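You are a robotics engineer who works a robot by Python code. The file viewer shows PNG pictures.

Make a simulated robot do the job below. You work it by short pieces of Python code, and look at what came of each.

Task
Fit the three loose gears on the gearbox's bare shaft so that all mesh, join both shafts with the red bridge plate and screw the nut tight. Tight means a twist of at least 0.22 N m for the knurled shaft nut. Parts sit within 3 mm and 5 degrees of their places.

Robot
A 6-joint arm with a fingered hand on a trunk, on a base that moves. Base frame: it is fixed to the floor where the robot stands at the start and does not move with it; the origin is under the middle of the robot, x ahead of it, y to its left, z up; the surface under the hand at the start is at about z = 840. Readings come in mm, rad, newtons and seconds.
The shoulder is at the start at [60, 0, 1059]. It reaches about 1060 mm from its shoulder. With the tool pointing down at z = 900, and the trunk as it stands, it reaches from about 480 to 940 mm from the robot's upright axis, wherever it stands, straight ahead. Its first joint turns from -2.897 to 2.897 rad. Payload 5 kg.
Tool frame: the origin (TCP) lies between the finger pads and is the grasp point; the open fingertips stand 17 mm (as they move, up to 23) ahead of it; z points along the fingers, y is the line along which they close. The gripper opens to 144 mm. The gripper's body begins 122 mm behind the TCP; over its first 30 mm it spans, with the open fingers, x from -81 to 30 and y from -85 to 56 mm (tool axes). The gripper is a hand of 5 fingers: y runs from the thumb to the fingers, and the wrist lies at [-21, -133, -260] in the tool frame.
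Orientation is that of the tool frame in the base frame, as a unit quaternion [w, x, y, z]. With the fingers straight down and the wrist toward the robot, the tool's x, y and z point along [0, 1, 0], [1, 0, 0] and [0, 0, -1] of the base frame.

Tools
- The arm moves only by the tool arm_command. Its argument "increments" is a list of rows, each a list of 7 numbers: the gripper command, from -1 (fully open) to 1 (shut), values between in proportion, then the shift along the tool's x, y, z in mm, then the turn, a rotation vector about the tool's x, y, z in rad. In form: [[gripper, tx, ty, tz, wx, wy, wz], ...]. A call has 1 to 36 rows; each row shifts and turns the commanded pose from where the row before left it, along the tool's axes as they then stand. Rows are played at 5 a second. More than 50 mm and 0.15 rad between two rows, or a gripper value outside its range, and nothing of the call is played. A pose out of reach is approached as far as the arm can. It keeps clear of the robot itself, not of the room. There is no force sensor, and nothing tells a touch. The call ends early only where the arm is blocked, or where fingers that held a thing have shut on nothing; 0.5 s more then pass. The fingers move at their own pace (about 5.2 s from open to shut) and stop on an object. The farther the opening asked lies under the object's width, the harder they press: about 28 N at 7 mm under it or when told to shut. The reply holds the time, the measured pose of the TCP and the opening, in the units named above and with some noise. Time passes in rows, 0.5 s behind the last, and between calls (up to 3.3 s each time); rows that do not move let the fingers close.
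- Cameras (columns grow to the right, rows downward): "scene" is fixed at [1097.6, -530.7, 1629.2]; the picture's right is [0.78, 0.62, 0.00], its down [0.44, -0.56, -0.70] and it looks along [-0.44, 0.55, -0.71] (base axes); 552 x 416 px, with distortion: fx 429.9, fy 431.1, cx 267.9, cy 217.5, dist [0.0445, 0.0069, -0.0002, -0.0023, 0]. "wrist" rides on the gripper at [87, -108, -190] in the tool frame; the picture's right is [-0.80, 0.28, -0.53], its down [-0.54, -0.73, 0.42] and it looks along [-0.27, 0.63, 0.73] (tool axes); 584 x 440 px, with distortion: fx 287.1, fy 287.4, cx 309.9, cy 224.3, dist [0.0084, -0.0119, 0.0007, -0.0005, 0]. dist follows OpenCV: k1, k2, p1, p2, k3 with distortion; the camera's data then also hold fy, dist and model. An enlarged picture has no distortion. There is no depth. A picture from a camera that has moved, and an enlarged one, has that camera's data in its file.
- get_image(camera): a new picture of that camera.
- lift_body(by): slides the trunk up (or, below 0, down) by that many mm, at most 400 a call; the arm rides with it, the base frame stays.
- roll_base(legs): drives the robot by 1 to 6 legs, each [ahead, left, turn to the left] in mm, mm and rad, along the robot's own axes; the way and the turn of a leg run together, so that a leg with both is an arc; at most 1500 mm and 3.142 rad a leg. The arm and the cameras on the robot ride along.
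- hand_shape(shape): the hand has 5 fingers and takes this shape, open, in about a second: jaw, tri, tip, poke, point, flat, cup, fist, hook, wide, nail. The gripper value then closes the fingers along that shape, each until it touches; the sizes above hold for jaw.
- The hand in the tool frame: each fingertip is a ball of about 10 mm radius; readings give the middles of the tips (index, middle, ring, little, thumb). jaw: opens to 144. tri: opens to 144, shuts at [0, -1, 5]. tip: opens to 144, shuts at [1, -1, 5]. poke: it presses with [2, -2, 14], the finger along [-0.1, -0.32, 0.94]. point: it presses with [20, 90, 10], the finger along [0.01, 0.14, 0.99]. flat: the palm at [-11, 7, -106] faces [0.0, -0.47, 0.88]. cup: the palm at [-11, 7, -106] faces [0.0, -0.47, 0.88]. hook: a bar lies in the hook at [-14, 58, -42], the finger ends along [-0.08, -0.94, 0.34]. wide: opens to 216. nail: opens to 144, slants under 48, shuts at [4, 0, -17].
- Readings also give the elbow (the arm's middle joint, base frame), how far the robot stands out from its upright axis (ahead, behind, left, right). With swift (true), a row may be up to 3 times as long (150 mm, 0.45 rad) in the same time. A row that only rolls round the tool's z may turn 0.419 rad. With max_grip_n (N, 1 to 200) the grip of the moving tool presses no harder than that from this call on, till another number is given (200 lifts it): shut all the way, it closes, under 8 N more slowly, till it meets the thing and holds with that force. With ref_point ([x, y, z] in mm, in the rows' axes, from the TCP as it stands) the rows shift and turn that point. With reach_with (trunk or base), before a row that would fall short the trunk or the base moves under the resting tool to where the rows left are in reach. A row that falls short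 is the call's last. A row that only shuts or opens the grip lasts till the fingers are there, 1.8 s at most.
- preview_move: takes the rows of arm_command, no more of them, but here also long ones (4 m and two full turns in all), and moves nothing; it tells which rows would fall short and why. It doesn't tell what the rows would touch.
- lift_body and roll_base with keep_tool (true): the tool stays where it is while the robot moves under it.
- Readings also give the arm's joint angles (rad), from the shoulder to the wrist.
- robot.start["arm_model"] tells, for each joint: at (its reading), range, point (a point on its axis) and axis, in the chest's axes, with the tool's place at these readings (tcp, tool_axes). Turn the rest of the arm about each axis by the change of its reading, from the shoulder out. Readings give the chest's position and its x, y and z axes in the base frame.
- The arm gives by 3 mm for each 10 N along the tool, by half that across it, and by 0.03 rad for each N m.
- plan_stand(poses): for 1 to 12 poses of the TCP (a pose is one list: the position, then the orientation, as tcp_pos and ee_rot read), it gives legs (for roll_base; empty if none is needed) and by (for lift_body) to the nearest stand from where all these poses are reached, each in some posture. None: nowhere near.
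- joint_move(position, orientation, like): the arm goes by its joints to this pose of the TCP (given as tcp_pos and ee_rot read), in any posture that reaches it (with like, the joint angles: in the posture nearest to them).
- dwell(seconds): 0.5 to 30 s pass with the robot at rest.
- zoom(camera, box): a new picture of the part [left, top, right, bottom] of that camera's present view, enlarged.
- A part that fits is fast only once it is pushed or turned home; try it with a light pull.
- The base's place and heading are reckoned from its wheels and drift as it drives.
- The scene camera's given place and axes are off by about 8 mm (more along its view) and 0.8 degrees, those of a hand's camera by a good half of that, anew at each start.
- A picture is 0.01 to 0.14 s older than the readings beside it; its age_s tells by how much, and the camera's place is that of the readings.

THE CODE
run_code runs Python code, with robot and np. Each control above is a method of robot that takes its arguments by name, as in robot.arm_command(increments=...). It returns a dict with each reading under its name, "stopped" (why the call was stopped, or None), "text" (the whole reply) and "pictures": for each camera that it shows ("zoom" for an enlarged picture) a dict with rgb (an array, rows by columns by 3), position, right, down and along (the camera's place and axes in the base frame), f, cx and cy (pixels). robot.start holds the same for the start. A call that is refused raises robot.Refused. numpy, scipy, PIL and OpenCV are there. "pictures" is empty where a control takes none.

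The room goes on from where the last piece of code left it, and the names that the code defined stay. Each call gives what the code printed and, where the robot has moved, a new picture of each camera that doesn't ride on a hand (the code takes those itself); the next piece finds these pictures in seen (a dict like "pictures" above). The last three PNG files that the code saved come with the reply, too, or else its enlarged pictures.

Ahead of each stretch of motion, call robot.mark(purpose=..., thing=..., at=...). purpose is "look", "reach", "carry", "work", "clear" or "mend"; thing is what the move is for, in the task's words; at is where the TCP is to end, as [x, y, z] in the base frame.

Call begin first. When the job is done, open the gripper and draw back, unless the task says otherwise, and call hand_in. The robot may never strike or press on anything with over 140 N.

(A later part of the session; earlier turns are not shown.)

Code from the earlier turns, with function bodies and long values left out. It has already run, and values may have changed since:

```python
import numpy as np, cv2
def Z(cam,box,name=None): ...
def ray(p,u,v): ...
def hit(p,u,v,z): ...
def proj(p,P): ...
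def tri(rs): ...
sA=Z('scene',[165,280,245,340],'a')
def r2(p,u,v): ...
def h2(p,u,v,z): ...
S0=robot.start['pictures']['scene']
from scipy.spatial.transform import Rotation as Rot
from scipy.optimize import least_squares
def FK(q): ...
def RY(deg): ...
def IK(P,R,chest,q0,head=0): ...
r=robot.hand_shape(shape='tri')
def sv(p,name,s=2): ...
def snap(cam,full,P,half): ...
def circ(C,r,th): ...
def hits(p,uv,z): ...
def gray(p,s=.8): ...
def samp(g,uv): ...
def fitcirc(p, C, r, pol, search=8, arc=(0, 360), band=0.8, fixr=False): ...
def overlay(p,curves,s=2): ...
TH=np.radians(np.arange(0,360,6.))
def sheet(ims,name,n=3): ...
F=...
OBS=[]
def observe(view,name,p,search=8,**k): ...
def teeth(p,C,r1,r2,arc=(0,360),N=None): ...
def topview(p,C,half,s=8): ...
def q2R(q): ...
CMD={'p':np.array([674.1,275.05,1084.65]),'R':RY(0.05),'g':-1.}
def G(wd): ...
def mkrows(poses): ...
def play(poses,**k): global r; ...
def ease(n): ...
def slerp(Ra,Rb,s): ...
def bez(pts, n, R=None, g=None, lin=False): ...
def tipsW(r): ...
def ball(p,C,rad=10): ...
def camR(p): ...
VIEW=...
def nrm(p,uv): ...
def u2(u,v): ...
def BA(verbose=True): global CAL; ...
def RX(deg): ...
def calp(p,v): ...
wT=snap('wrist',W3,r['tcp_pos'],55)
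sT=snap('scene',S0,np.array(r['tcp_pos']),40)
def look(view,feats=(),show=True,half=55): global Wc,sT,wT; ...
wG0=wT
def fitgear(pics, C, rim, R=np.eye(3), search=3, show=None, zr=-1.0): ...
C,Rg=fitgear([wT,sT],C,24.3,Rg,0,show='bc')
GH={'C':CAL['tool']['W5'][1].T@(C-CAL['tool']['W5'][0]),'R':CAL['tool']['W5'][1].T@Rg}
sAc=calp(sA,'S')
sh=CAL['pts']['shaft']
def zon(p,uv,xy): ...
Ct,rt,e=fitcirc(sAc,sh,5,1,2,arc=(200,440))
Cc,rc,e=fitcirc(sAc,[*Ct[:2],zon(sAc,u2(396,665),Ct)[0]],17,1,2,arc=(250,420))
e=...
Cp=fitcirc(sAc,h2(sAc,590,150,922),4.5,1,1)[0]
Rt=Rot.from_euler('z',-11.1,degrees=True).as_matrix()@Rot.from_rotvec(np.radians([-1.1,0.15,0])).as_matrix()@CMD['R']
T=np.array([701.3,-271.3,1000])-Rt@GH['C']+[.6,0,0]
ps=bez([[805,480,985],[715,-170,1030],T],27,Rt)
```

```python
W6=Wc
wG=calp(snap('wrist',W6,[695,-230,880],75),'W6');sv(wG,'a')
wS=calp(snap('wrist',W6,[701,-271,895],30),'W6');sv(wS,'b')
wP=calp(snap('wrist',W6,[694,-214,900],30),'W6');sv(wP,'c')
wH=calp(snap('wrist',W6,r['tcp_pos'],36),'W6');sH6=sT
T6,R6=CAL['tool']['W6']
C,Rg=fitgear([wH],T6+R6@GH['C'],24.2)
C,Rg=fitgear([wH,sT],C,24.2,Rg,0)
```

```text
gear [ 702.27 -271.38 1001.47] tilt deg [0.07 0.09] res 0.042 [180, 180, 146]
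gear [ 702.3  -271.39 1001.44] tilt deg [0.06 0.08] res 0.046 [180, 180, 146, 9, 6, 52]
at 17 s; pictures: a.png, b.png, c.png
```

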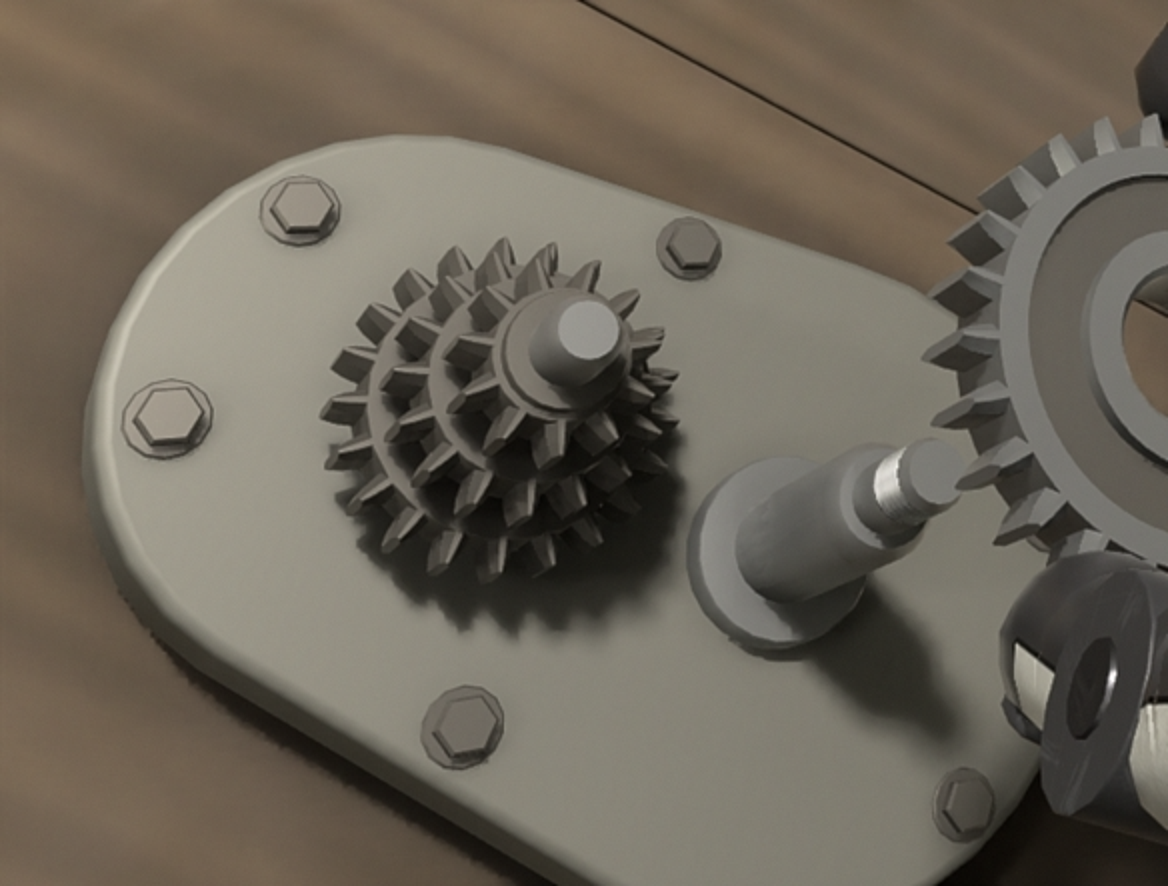

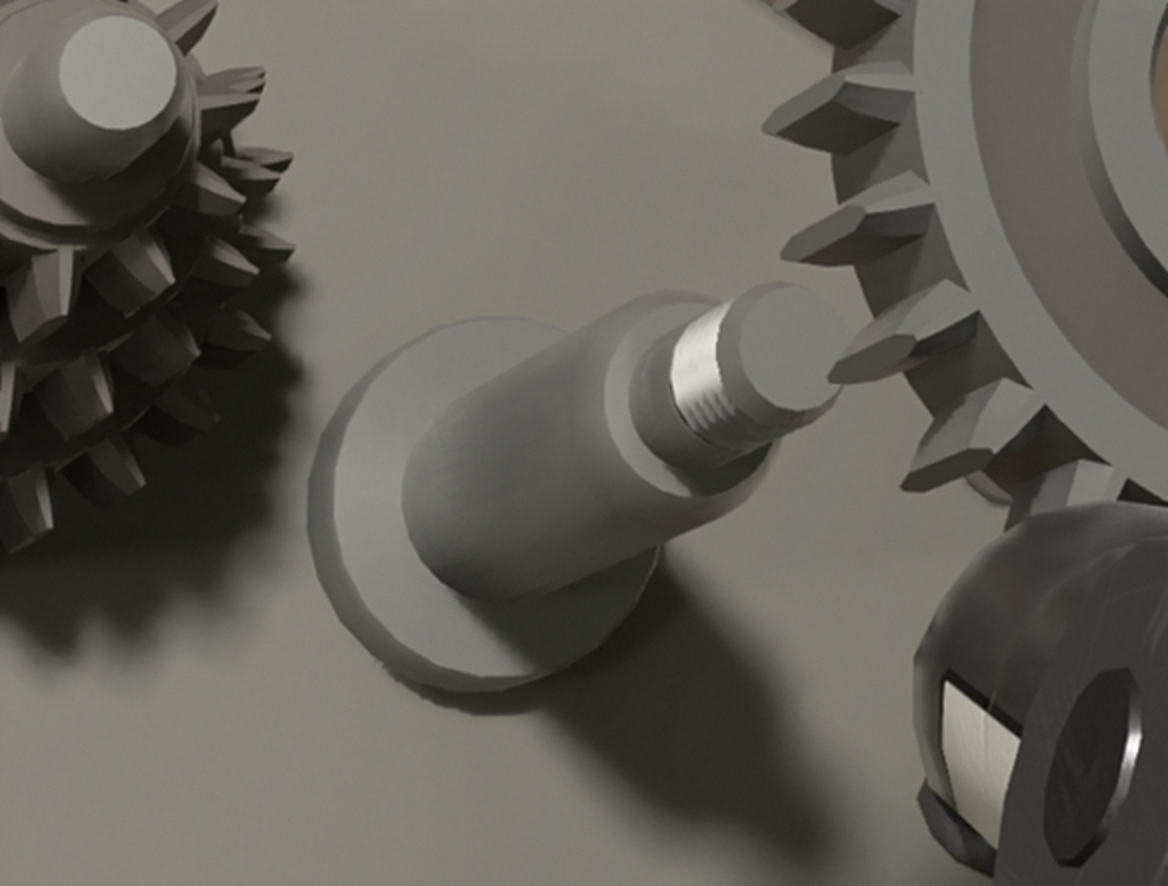

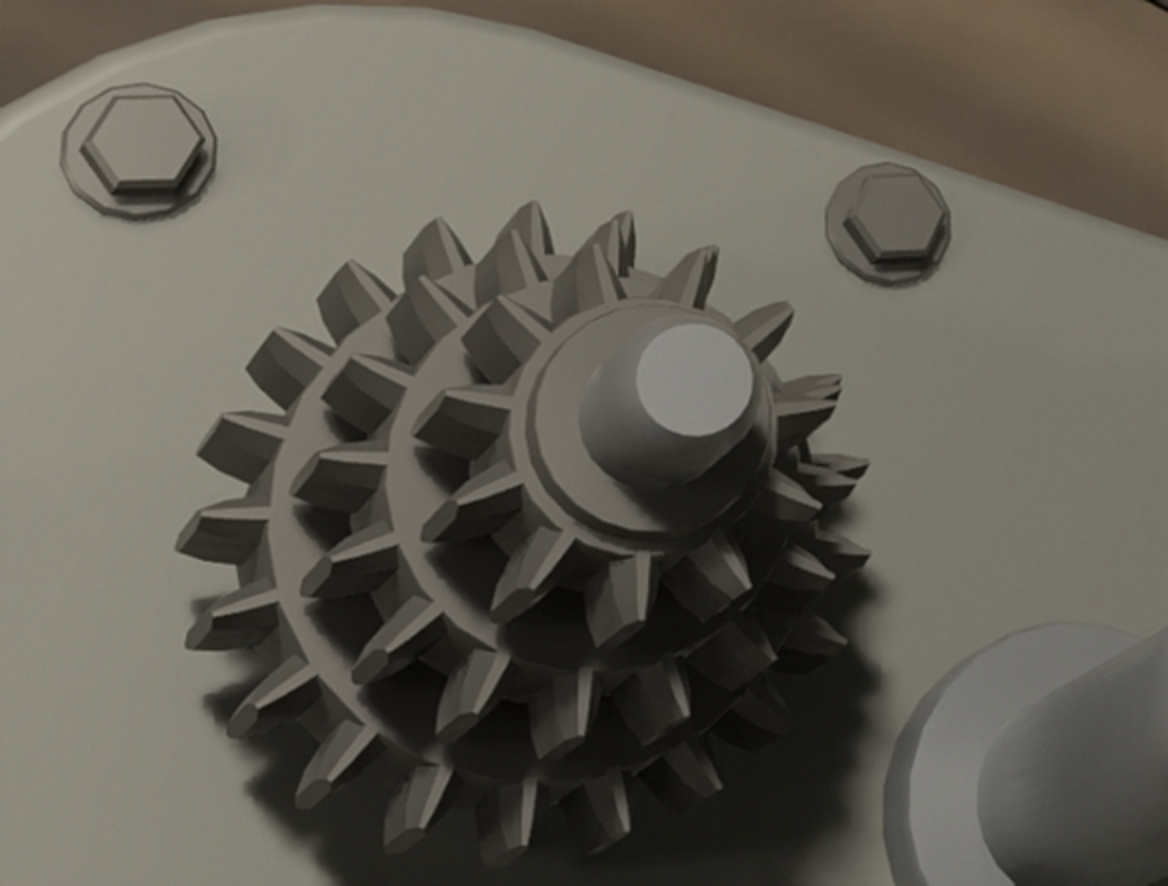

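```python
def raw(p,v):
    q=dict(p);b=S0 if v=='S' else VIEW[v][0]
    for k in('position','right','down','along'):q[k]=b[k]
    return q
OBS=[o for o in OBS if not(o[1]=='shaft' and o[0]=='S')]
F.update(shaft=(Ct,4.93,1),pin=(Cp,4.5,1),collar=(np.r_[Ct[:2],865.9],16.5,1),g6=(C,15.95,1))
ims=[observe('S','shaft',sAc,1,arc=(200,440)),observe('S','pin',sAc,1),observe('S','collar',sAc,1,arc=(250,420)),
 observe('W6','shaft',wS,2,arc=(90,270)),observe('W6','pin',wP,2),observe('W6','collar',wS,2,arc=(70,230)),observe('W6','g6',wH,1),observe('S','g6',sH6,3,arc=(-60,140))]
sheet(ims,'a')
for n,a,b in (('b1',(696,115),(168,418)),('b2',(910,221),(300,210)),('b3',(310,346),(462,727)),('b4',(814,615),(689,248))):
    OBS+=[('S',n,sA,u2(*a),1),('W6',n,wG,u2(*b),1)];F[n]=(tri([r2(sAc,*a),r2(wG,*b)])[0],6,-1)
s=BA()
P=CAL['pts'];print(np.linalg.norm(P['pin'][:2]-P['shaft'][:2]),np.linalg.norm(P['h1']-P['h2']),np.degrees(np.arctan2(*(P['pin']-P['shaft'])[1::-1])))
wH=calp(wH,'W6');wP=calp(wP,'W6')
C,Rg=fitgear([wH],P['g6'],24.15,search=0)
sheet([topview(wH,C-[0,0,1],36,10),topview(wP,[*P['pin'][:2],P['collar'][2]+13],36,10)],'b')
```

```text
S shaft [ 701.24 -271.31  929.67] 4.93 0.028
S pin [ 693.72 -214.81  922.  ] 4.5 0.026
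S collar [ 701.22 -271.31  865.9 ] 16.49 0.042
W6 shaft [ 700.68 -269.71  929.67] 4.96 0.023
W6 pin [ 691.91 -212.54  922.  ] 4.5 0.009
W6 collar [ 700.9  -269.81  865.9 ] 16.53 0.036
W6 g6 [ 702.3  -271.36 1001.44] 15.91 0.02
S g6 [ 704.92 -274.46 1001.44] 16.11 0.034
tip W2 W2 [-0.25 -0.62]
tip W2 W2 [0.32 0.51]
tip S W2 [-0.84 -0.64]
tip S W2 [-0.16  0.13]
tip S W2 [0.9  0.48]
tip S W0 [0.08 0.08]
cost 12.50594175135355 {'mt': array([ 0.  , -1.26, -1.74]), 'mr': array([4.57, 6.83, 1.42]), 'st': array([ 2.92,  1.29, -2.91]), 'sr': array([-0.38,  6.14,  0.35])}
W0 [ 522.7   124.57 1084.4 ] [-0.6   1.97 -0.3 ]
W1 [ 673.36  274.74 1084.51] [-0.04  0.34 -0.19]
W2 [807.36 485.7  911.67] [-0.54 -0.3  -0.03]
W3 [808.8  491.05 874.32] [-0.7  -0.15 -0.08]
W4 [809.41 489.92 868.61] [-0.34 -0.33 -0.09]
W5 [808.89 490.64 897.85] [-0.26 -0.26  0.25]
W6 [ 701.73 -272.59 1002.6 ] [ 0.18 -0.75  0.26]
b1 [ 666.49 -171.12  861.18]
b2 [ 706.02 -165.27  861.28]
b3 [ 649.75 -238.12  860.89]
b4 [ 740.99 -224.99  861.17]
big [937.67 370.15 866.97]
collar [ 700.89 -270.09  866.39]
g6 [ 703.45 -272.44  999.77]
h1 [821.17 314.69 861.77]
h2 [842.43 261.28 861.77]
med [925.42 509.21 866.97]
nut [827.05 394.77 869.09]
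pin [ 692.59 -213.04  920.86]
shaft [ 700.79 -270.03  929.81]
small [808.98 490.74 866.97]
57.57792633853702 57.48643117308347 98.19108907852842
gear [ 702.42 -271.73 1001.46] tilt deg [0.   0.12] res 0.04 [180, 180, 149]
at 17 s; pictures: a.png, b.png
```

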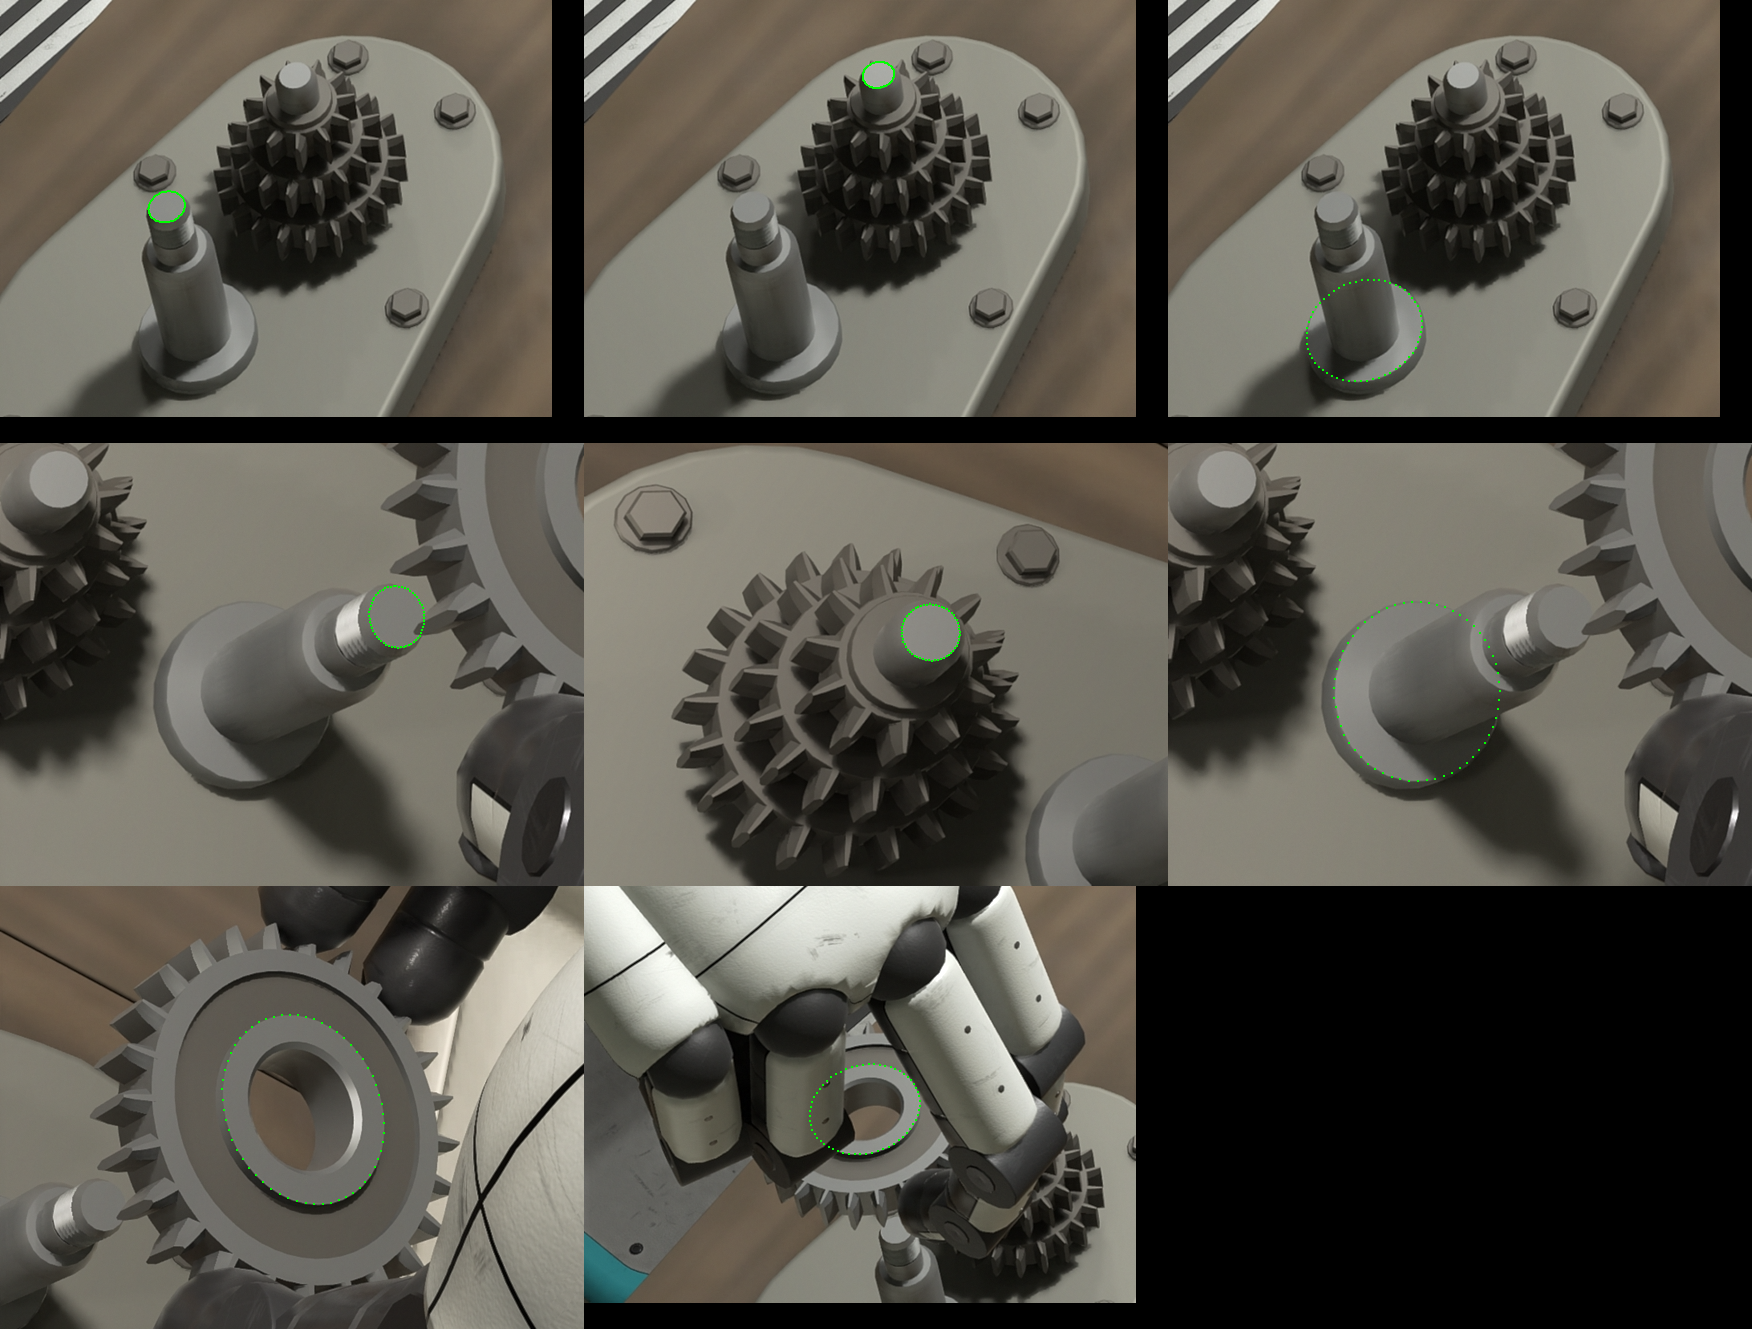

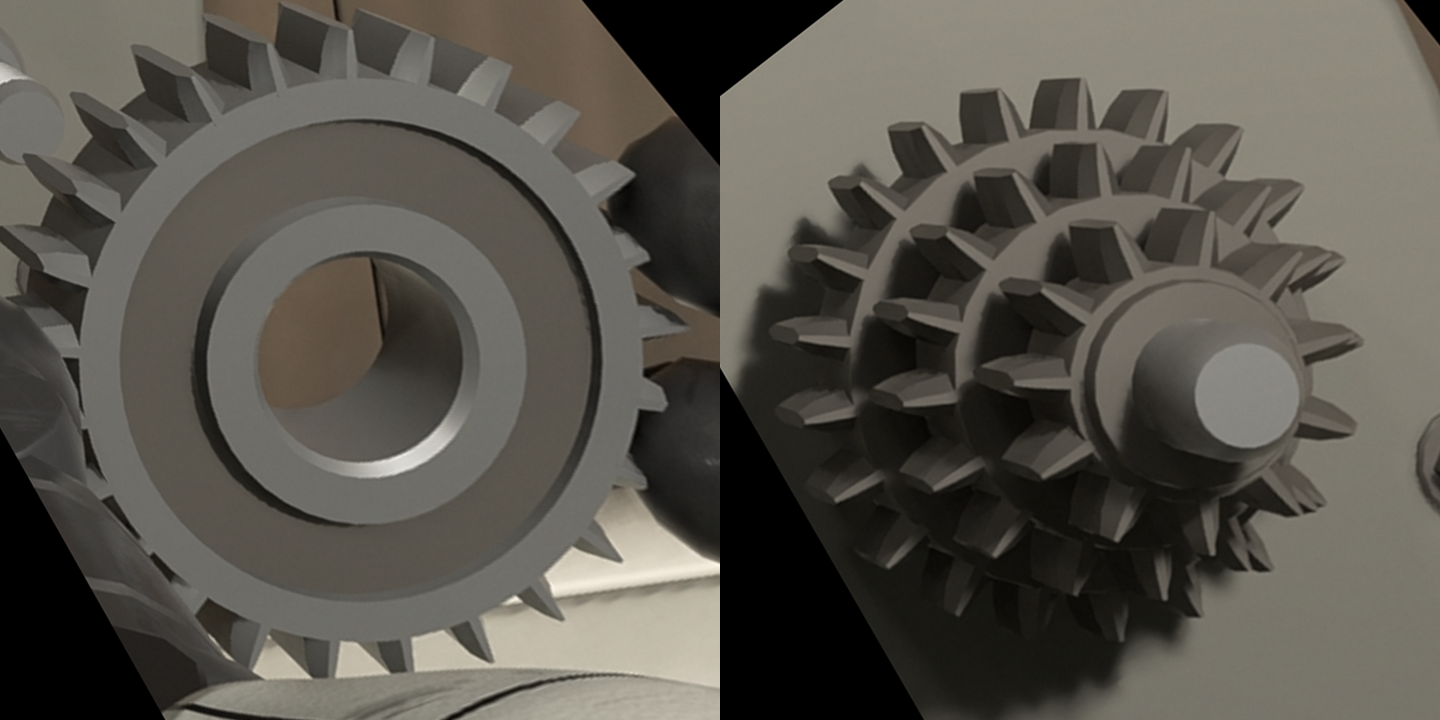

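```python
for n in P: F[n]=(P[n].copy(),)+F[n][1:]
AX=(P['shaft'][:2]+P['collar'][:2])/2
d=np.r_[AX,929.8]-P['g6'];T=CMD['p']+d
play(bez([T+[0,0,40],T],8))
def look_gb(view,arcS=(-60,140),Cg=None,feats=('pin','shaft')):
    global Wc,wH,sH_,wP,ims
    Wc=robot.get_image(camera='wrist')['pictures']['wrist'];VIEW[view]=(Wc,(CMD['p']+r['tcp_pos'])/2);BA(False)
    wH=calp(snap('wrist',Wc,r['tcp_pos'],45),view);sH_=calp(snap('scene',S0,np.array(r['tcp_pos'])-[0,0,10],40),'S');wP=calp(snap('wrist',Wc,[692,-215,895],60),view)
look_gb('W7');sv(wH,'a');sv(sH_,'b');sv(wP,'c')
```

```text
stopped None t 19.2 tcp [701.1, -269.8, 932.8] err [ 3.32 -0.3   0.4 ] rot err deg [0.01 0.26 0.24] w 58.6
 tips [[11.7, 39.6, 5.6], [-13.4, 38.5, 6.0], [0.3, -40.5, 4.4]] q [0.899, 0.457, 0.0, 1.625, 0.518, 0.93, -1.702] chest [150.9, 148.9, 1058.8]
at 19 s; pictures: scene, a.png, b.png, c.png
```

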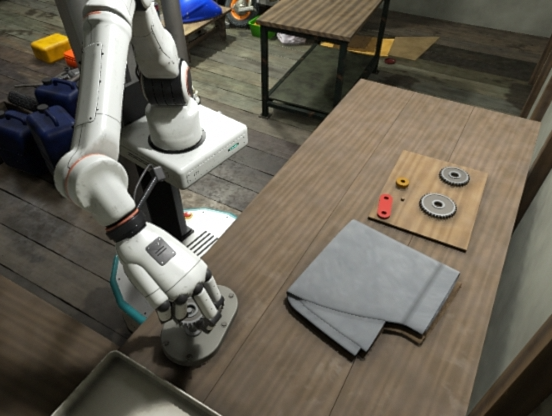

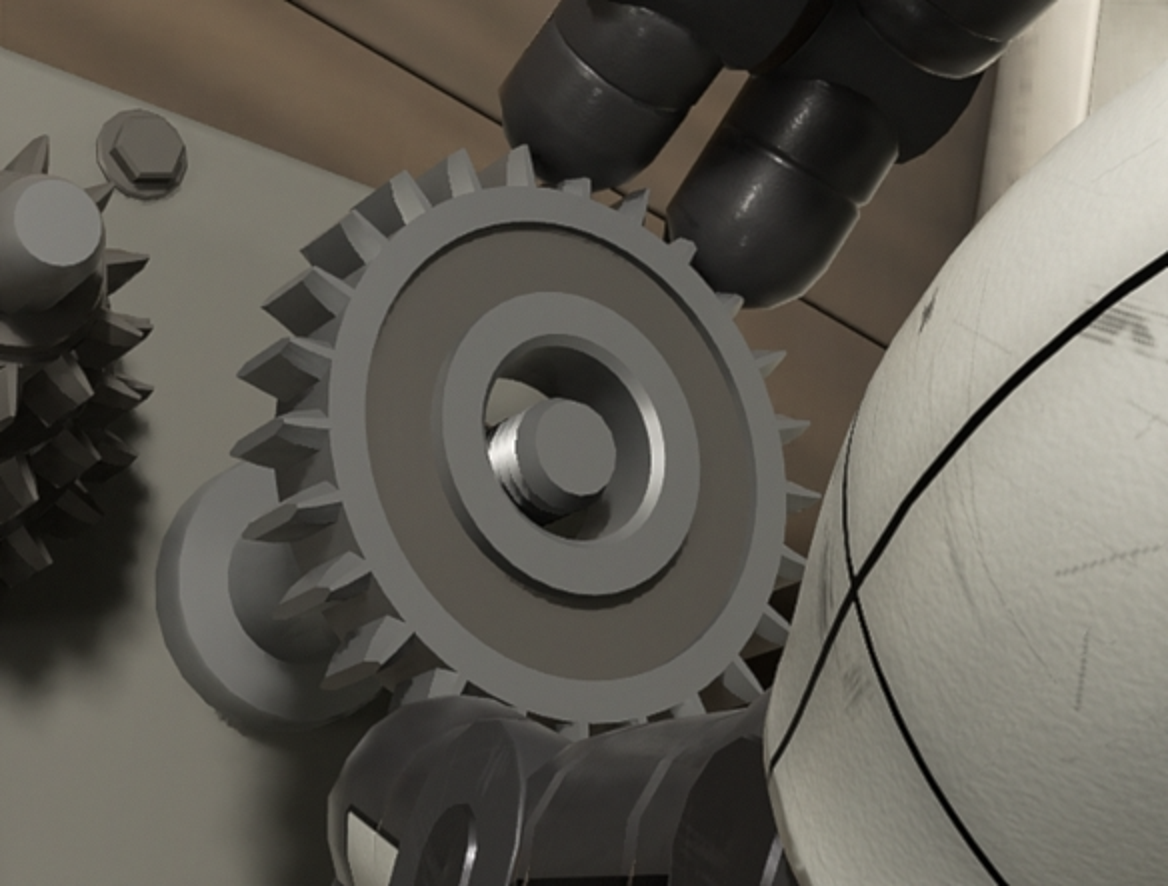

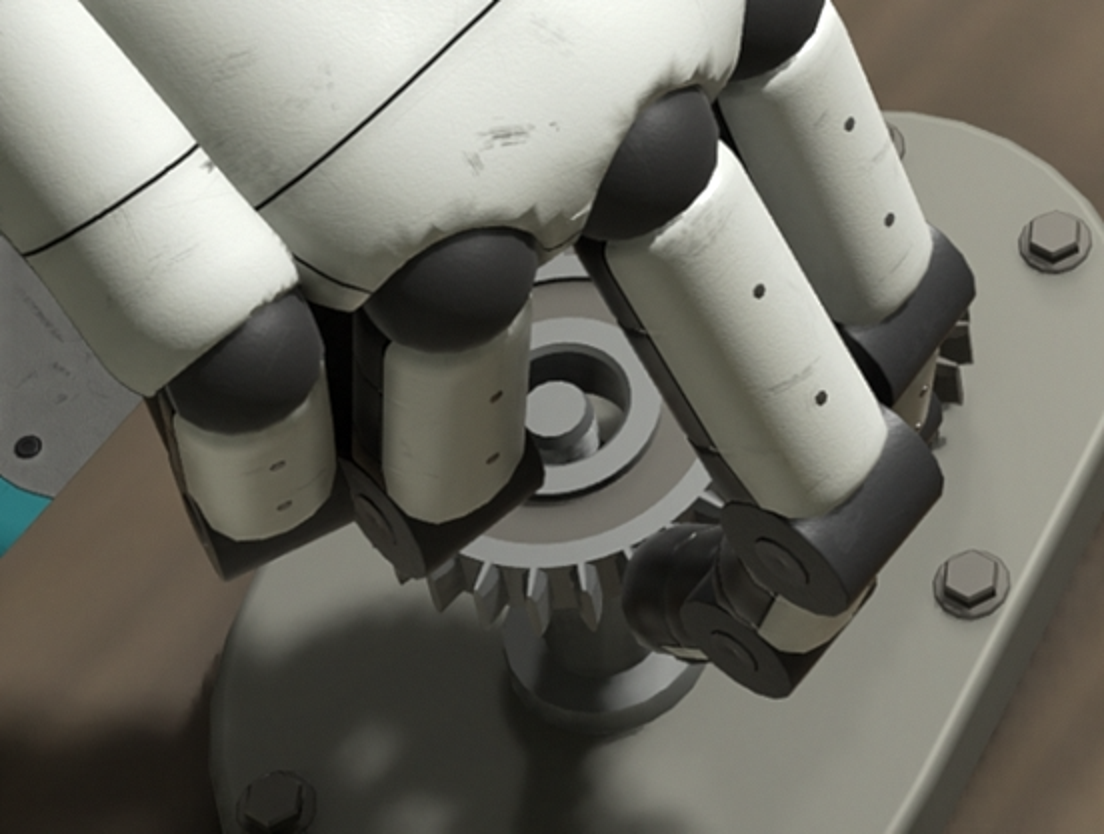

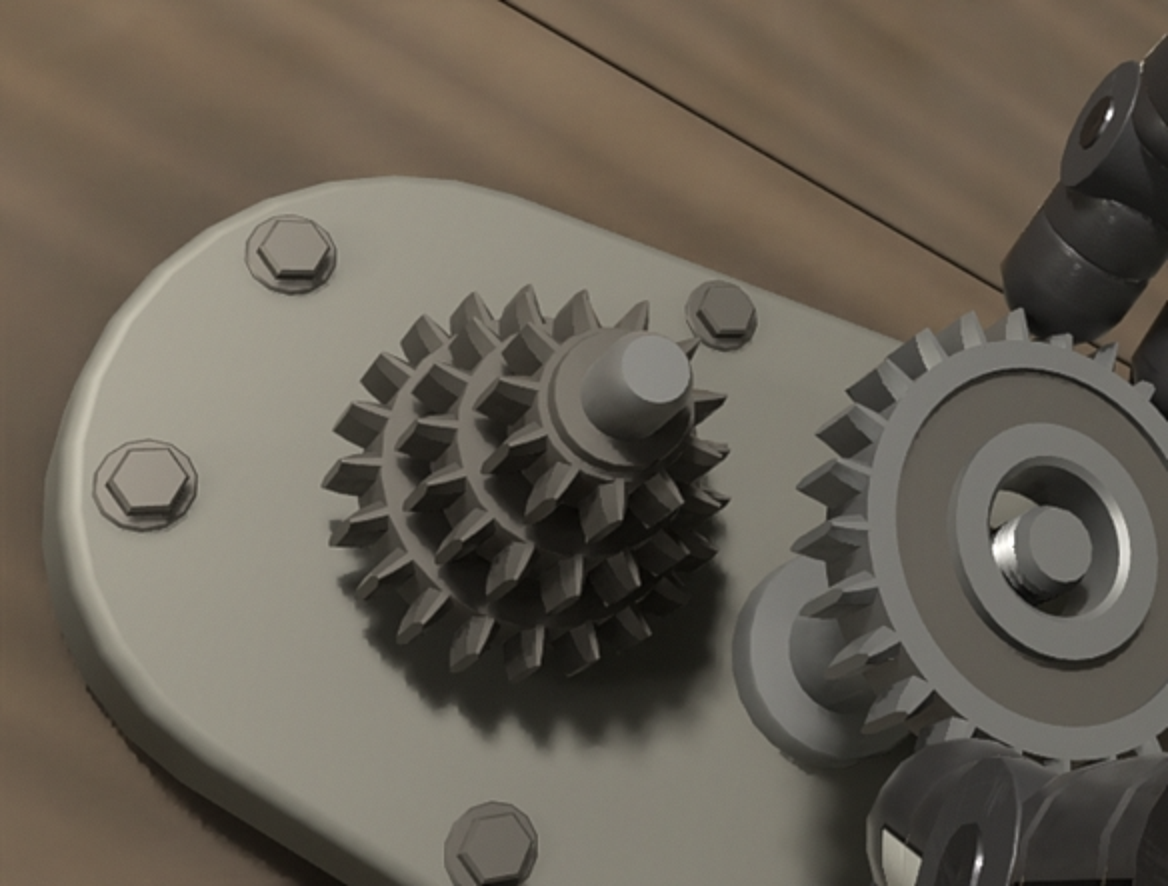

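```python
def concentric(view,arcS=(-60,130),arcT=(-100,150),name='a'):
    S_=CAL['pts']['shaft'];pw=calp(snap('wrist',Wc,S_,20),view);ps_=calp(snap('scene',S0,S_,20),'S');A=[];b=[];ims=[]
    for p,a1,a2 in ((pw,(0,360),(0,360)),(ps_,arcS,arcT)):
        Ch,rh,e1=fitcirc(p,S_,16.08,1,4,arc=a1);Cs,rs,e2=fitcirc(p,S_,4.95,1,3 if p is pw else .8,arc=a2,band=.5)
        print('hub',Ch,round(rh,2),round(e1,3),'shaft',Cs,round(rs,2),round(e2,3));ims.append(overlay(p,[circ(Ch,rh,TH),circ(Cs,rs,TH)],1))
        d=Ch-p['position'];A+=[[1,0,-d[0]/d[2]],[0,1,-d[1]/d[2]]];b+=list((Ch-Cs)[:2])
    x=np.linalg.lstsq(np.array(A),np.array(b),rcond=None)[0];print('offset',x,'res',np.array(A)@x-b);sheet(ims,name);return x
off=concentric('W7')
```

```text
hub [ 701.11 -269.33  929.81] 16.02 0.023 shaft [ 700.32 -269.8   929.81] 4.98 0.026
hub [ 700.67 -269.08  929.81] 16.19 0.044 shaft [ 700.69 -269.97  929.81] 5.05 0.025
offset [0.37 0.69 0.62] res [-0.03 -0.04  0.03  0.04]
at 19 s; pictures: a.png
```

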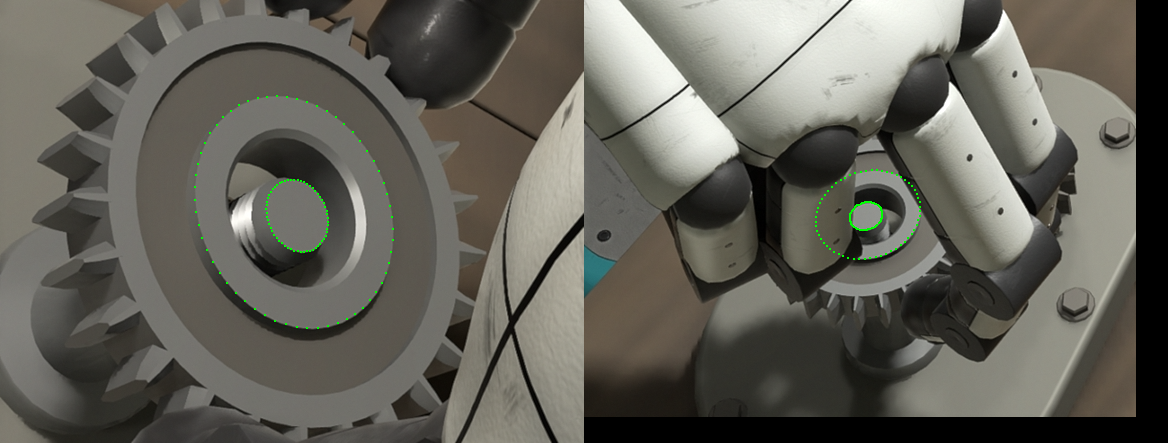

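```python
T=CMD['p']-[off[0],off[1],0];ZT=CMD['p'][2]-off[2]  # commanded z with hub top level with the shaft top
ps=[(T-[0,0,z],CMD['R'],CMD['g']) for z in (2,5,8,11,15,21,28,33,35.5)]
play(ps)
look_gb('W8');sv(wH,'a');sv(sH_,'b')
```

```text
stopped None t 21.4 tcp [698.8, -269.2, 894.9] err [ 1.39  0.99 -2.  ] rot err deg [0.01 0.26 0.24] w 56.5
 tips [[11.7, 39.6, 5.6], [-12.9, 39.1, 4.2], [-1.3, -39.7, 3.6]] q [0.902, 0.501, 0.0, 1.655, 0.59, 0.869, -1.763] chest [151.0, 148.9, 1058.8]
at 21 s; pictures: scene, a.png, b.png
```

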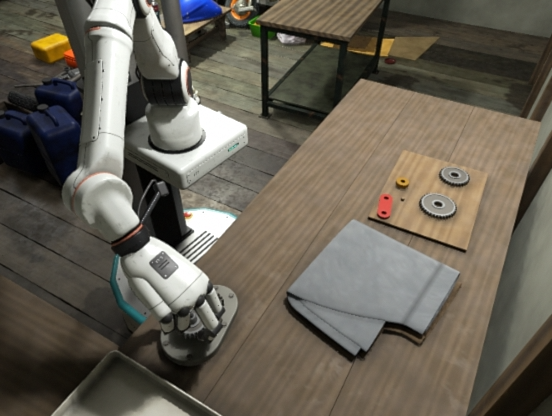

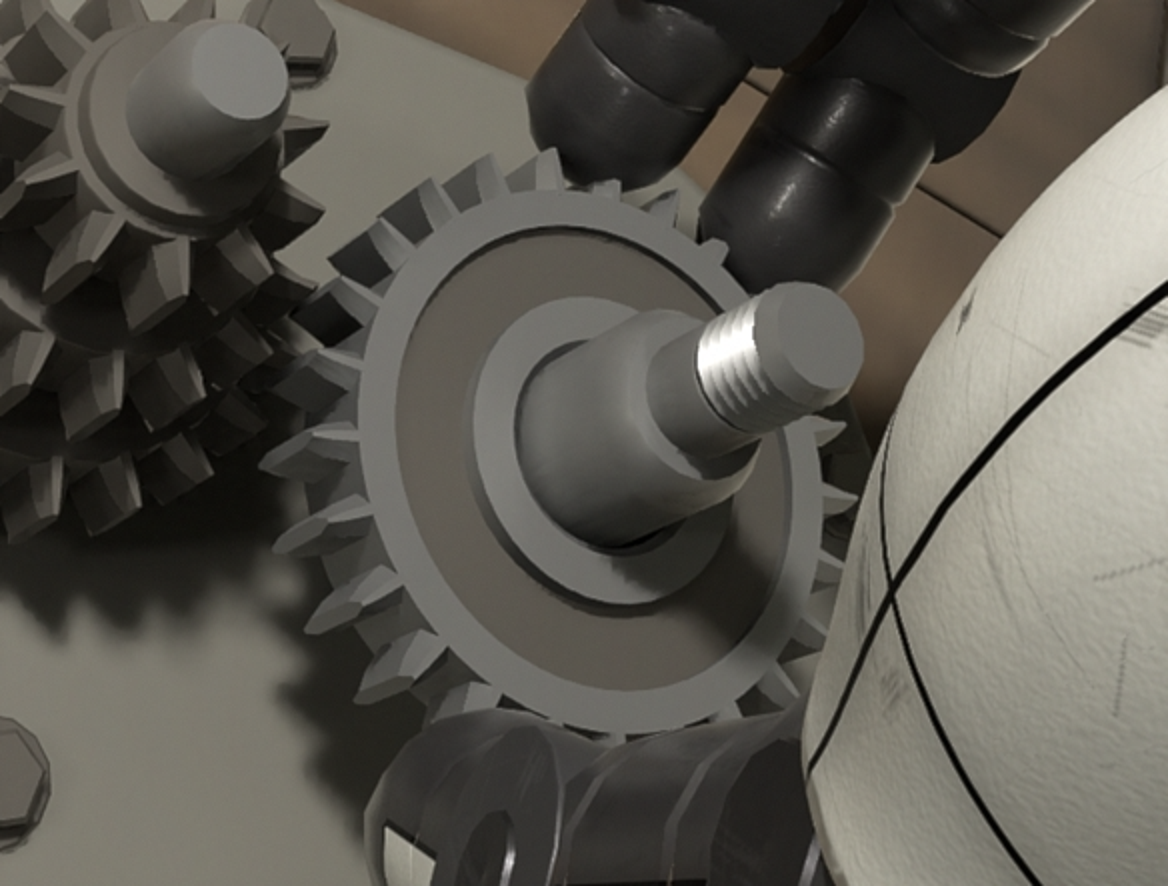

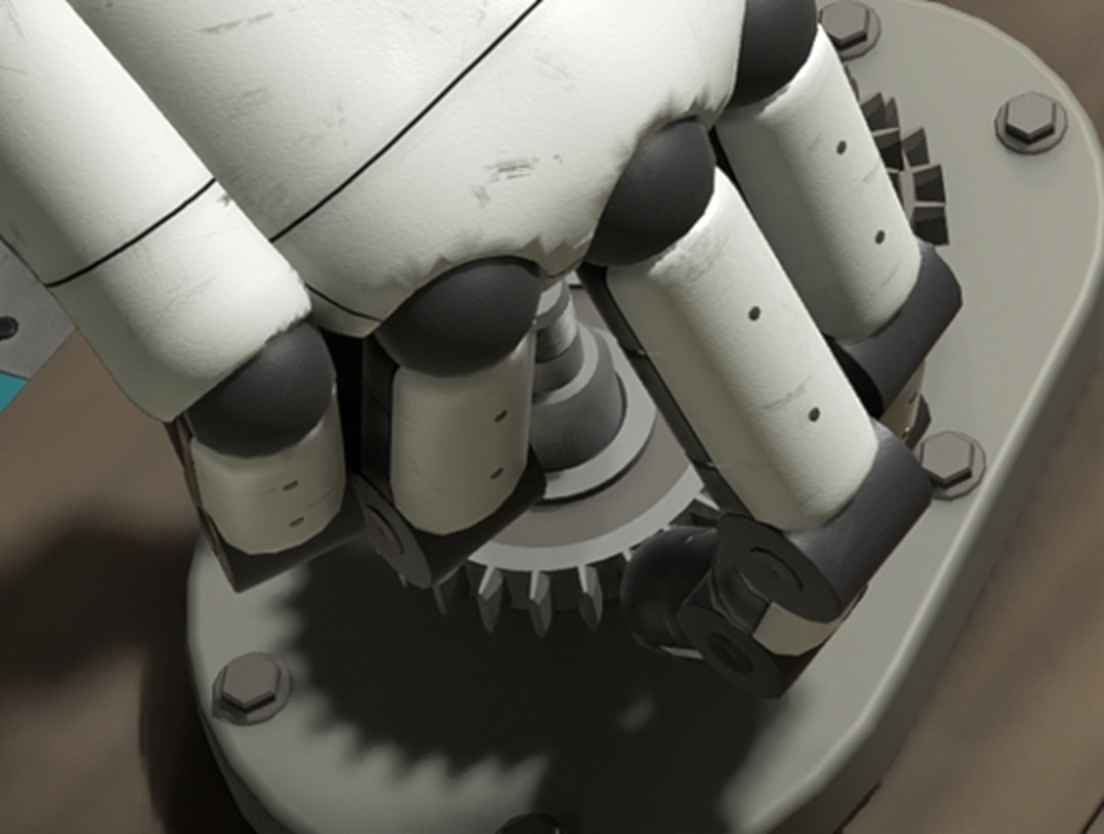

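```python
play([(T-[0,0,z],CMD['R'],CMD['g']) for z in (38,41,44,47,49.5,50.6)])
look_gb('W9');sv(wH,'a')
def hubz(z0,arc=(-60,60),p=None):
    p=p or calp(snap('scene',S0,[*AX,z0],30),'S');Ch,rh,e=fitcirc(p,[*AX,z0],16.1,1,3,arc=arc,fixr=True);print('hub z',zon(p,proj(p,Ch)[0],AX),e);return overlay(p,[circ(Ch,rh,TH)])
hubz(880.4).save('b.png')
```

```text
stopped None t 22.8 tcp [699.2, -270.1, 883.9] err [1.79 0.09 2.1 ] rot err deg [-0.16  0.25  0.08] w 56.5
 tips [[11.7, 39.6, 5.6], [-13.4, 37.6, 5.2], [-0.2, -39.9, 4.4]] q [0.901, 0.518, 0.0, 1.663, 0.62, 0.845, -1.785] chest [150.9, 148.9, 1058.8]
hub z (np.float64(880.7518978299977), np.float64(0.32464993458041114)) 0.024994592591784937
at 23 s; pictures: scene, a.png, b.png
```

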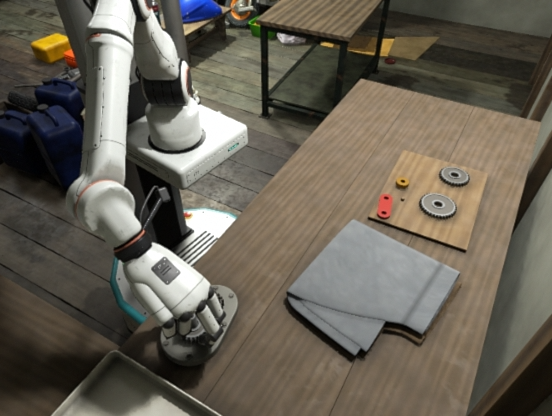

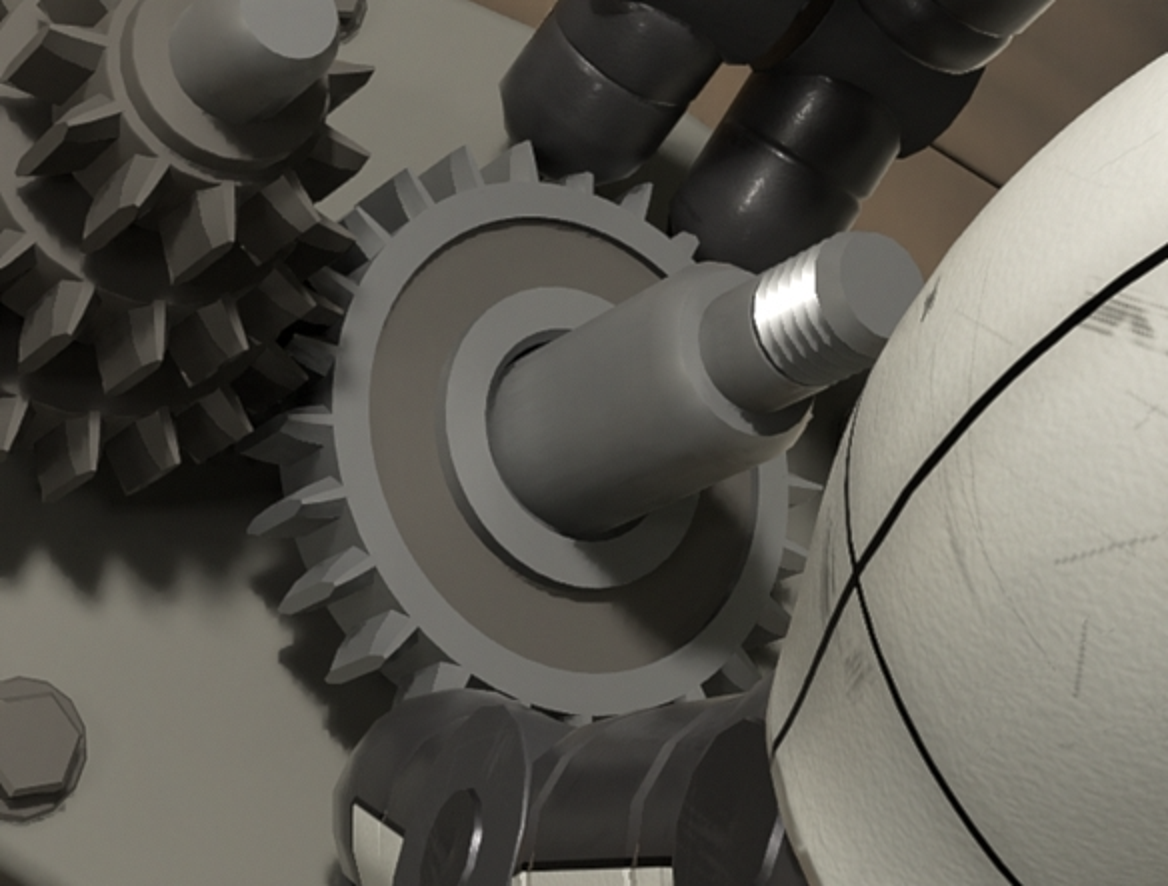

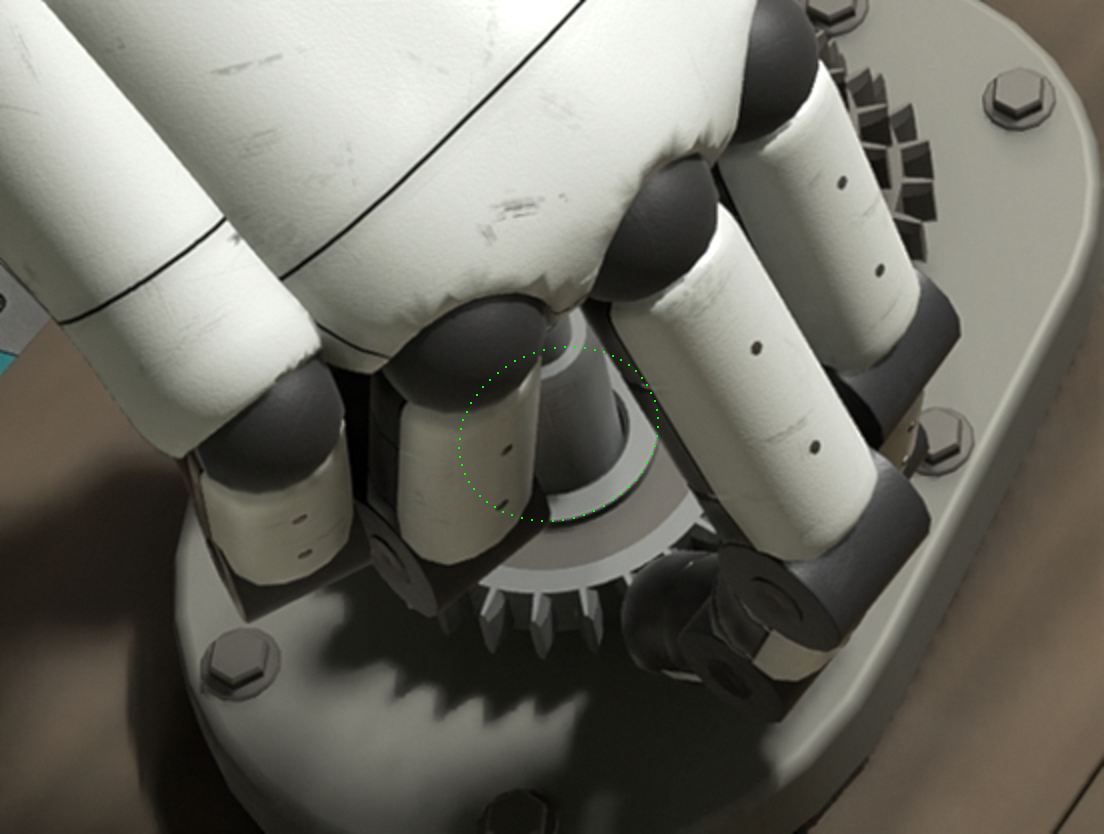

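```python
PLACE={'small':dict(CMD)}
def path(pts,R=None,g=None,vmax=46,acc=9,rad=60,rs=(0.08,.85),dec=None):
    # polyline with rounded corners and a trapezoid speed (mm a row)
    pts=np.array([CMD['p']]+list(pts),float);c=[pts[0]];dec=dec or acc
    for i in range(1,len(pts)-1):
        a,b=pts[i-1]-pts[i],pts[i+1]-pts[i];la,lb=np.linalg.norm(a),np.linalg.norm(b);ra=rad[i-1] if isinstance(rad,list) else (rad,rad)
        A=pts[i]+a/la*min(ra[0],la*(1 if i==1 else .5));B=pts[i]+b/lb*min(ra[1],lb*(1 if i==len(pts)-2 else .5))
        c+=[(1-t)**2*A+2*t*(1-t)*pts[i]+t*t*B for t in np.linspace(0,1,30)]
    c=np.array(c+[pts[-1]]);L=np.r_[0,np.cumsum(np.linalg.norm(np.diff(c,axis=0),axis=1)+1e-9)]
    s=np.linspace(0,L[-1],4001);m=(s[1:]+s[:-1])/2;v=np.minimum(vmax,np.minimum(np.sqrt(2*acc*m),np.sqrt(2*dec*(L[-1]-m))));t=np.r_[0,np.cumsum(np.diff(s)/v)]
    n=int(np.ceil(t[-1]));ss=np.interp(np.arange(1,n+1)/n*t[-1],t,s)
    R=CMD['R'] if R is None else R;g=CMD['g'] if g is None else g;out=[]
    for x in ss:
        u=np.clip((x/L[-1]-rs[0])/(rs[1]-rs[0]),0,1)
        out.append((np.array([np.interp(x,L,c[:,i]) for i in range(3)]),slerp(CMD['R'],R,u*u*(3-2*u)),g))
    return out
robot.mark(purpose='clear',thing='small gear',at=list(CMD['p']+[0,0,75]))
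play([(CMD['p'],CMD['R'],G(74))]+path([CMD['p']+[0,0,75]],g=G(92)))
hubz(880.4).save('a.png')
Tm=np.array([926.2,509.2,874])
robot.mark(purpose='reach',thing='middle loose gear',at=[926.2,509.2,868])
ps=path([CMD['p']+[0,0,25],Tm+[0,0,95],Tm],RY(14)@RX(-1.3),rad=[(25,60),(150,60)],dec=6)
print(len(ps),robot.preview_move(increments=mkrows(ps))['text'])
play(ps)
look('W10',('med',))
print(CAL['pts']['med']-CAL['tool']['W10'][0])
overlay(wT,[ball(wT,c) for c in tipsW(r)[[0,1,4]]]+[circ(CAL['pts']['med'],16,TH)]).save('b.png')
overlay(sT,[ball(sT,c) for c in tipsW(r)[[0,1,4]]-r['tcp_pos']+CAL['tool']['W10'][0]]).save('c.png')
```

```text
stopped None t 25.4 tcp [698.1, -270.0, 960.0] err [0.69 0.19 3.2 ] rot err deg [-0.24  0.33  0.24] w 91.5
 tips [[12.4, 55.9, 6.3], [-12.7, 55.8, 4.9], [0.1, -56.7, 3.5]] q [0.902, 0.428, 0.0, 1.602, 0.473, 0.976, -1.67] chest [150.8, 149.0, 1058.8]
hub z (np.float64(880.8233798470275), np.float64(0.3357344517234587)) 0.03139063477462756
26 every row is in reach
fingertips at the last pose, as now bent (base frame): [[978.0, 535.0, 869.0], [984.0, 511.0, 870.0], [923.0, 473.0, 953.0], [925.0, 457.0, 962.0], [871.0, 496.0, 869.0]]
stopped None t 31.7 tcp [926.1, 509.8, 874.7] err [-0.1  0.6  0.7] rot err deg [ 0.   -0.01  0.06] w 91.5
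 tips [[12.4, 55.9, 6.3], [-12.7, 55.8, 4.9], [0.1, -56.7, 3.5]] q [-0.478, 0.777, 0.0, 1.264, -0.461, 0.538, 0.339] chest [151.2, 150.7, 1059.8]
W10 med [926.57 508.81 866.97] 15.95 0.036
tool est [926.24 509.93 874.52] [0.04 0.73 0.52]
[-0.92 -0.86 -7.59]
at 32 s; pictures: scene, a.png, b.png, c.png
```

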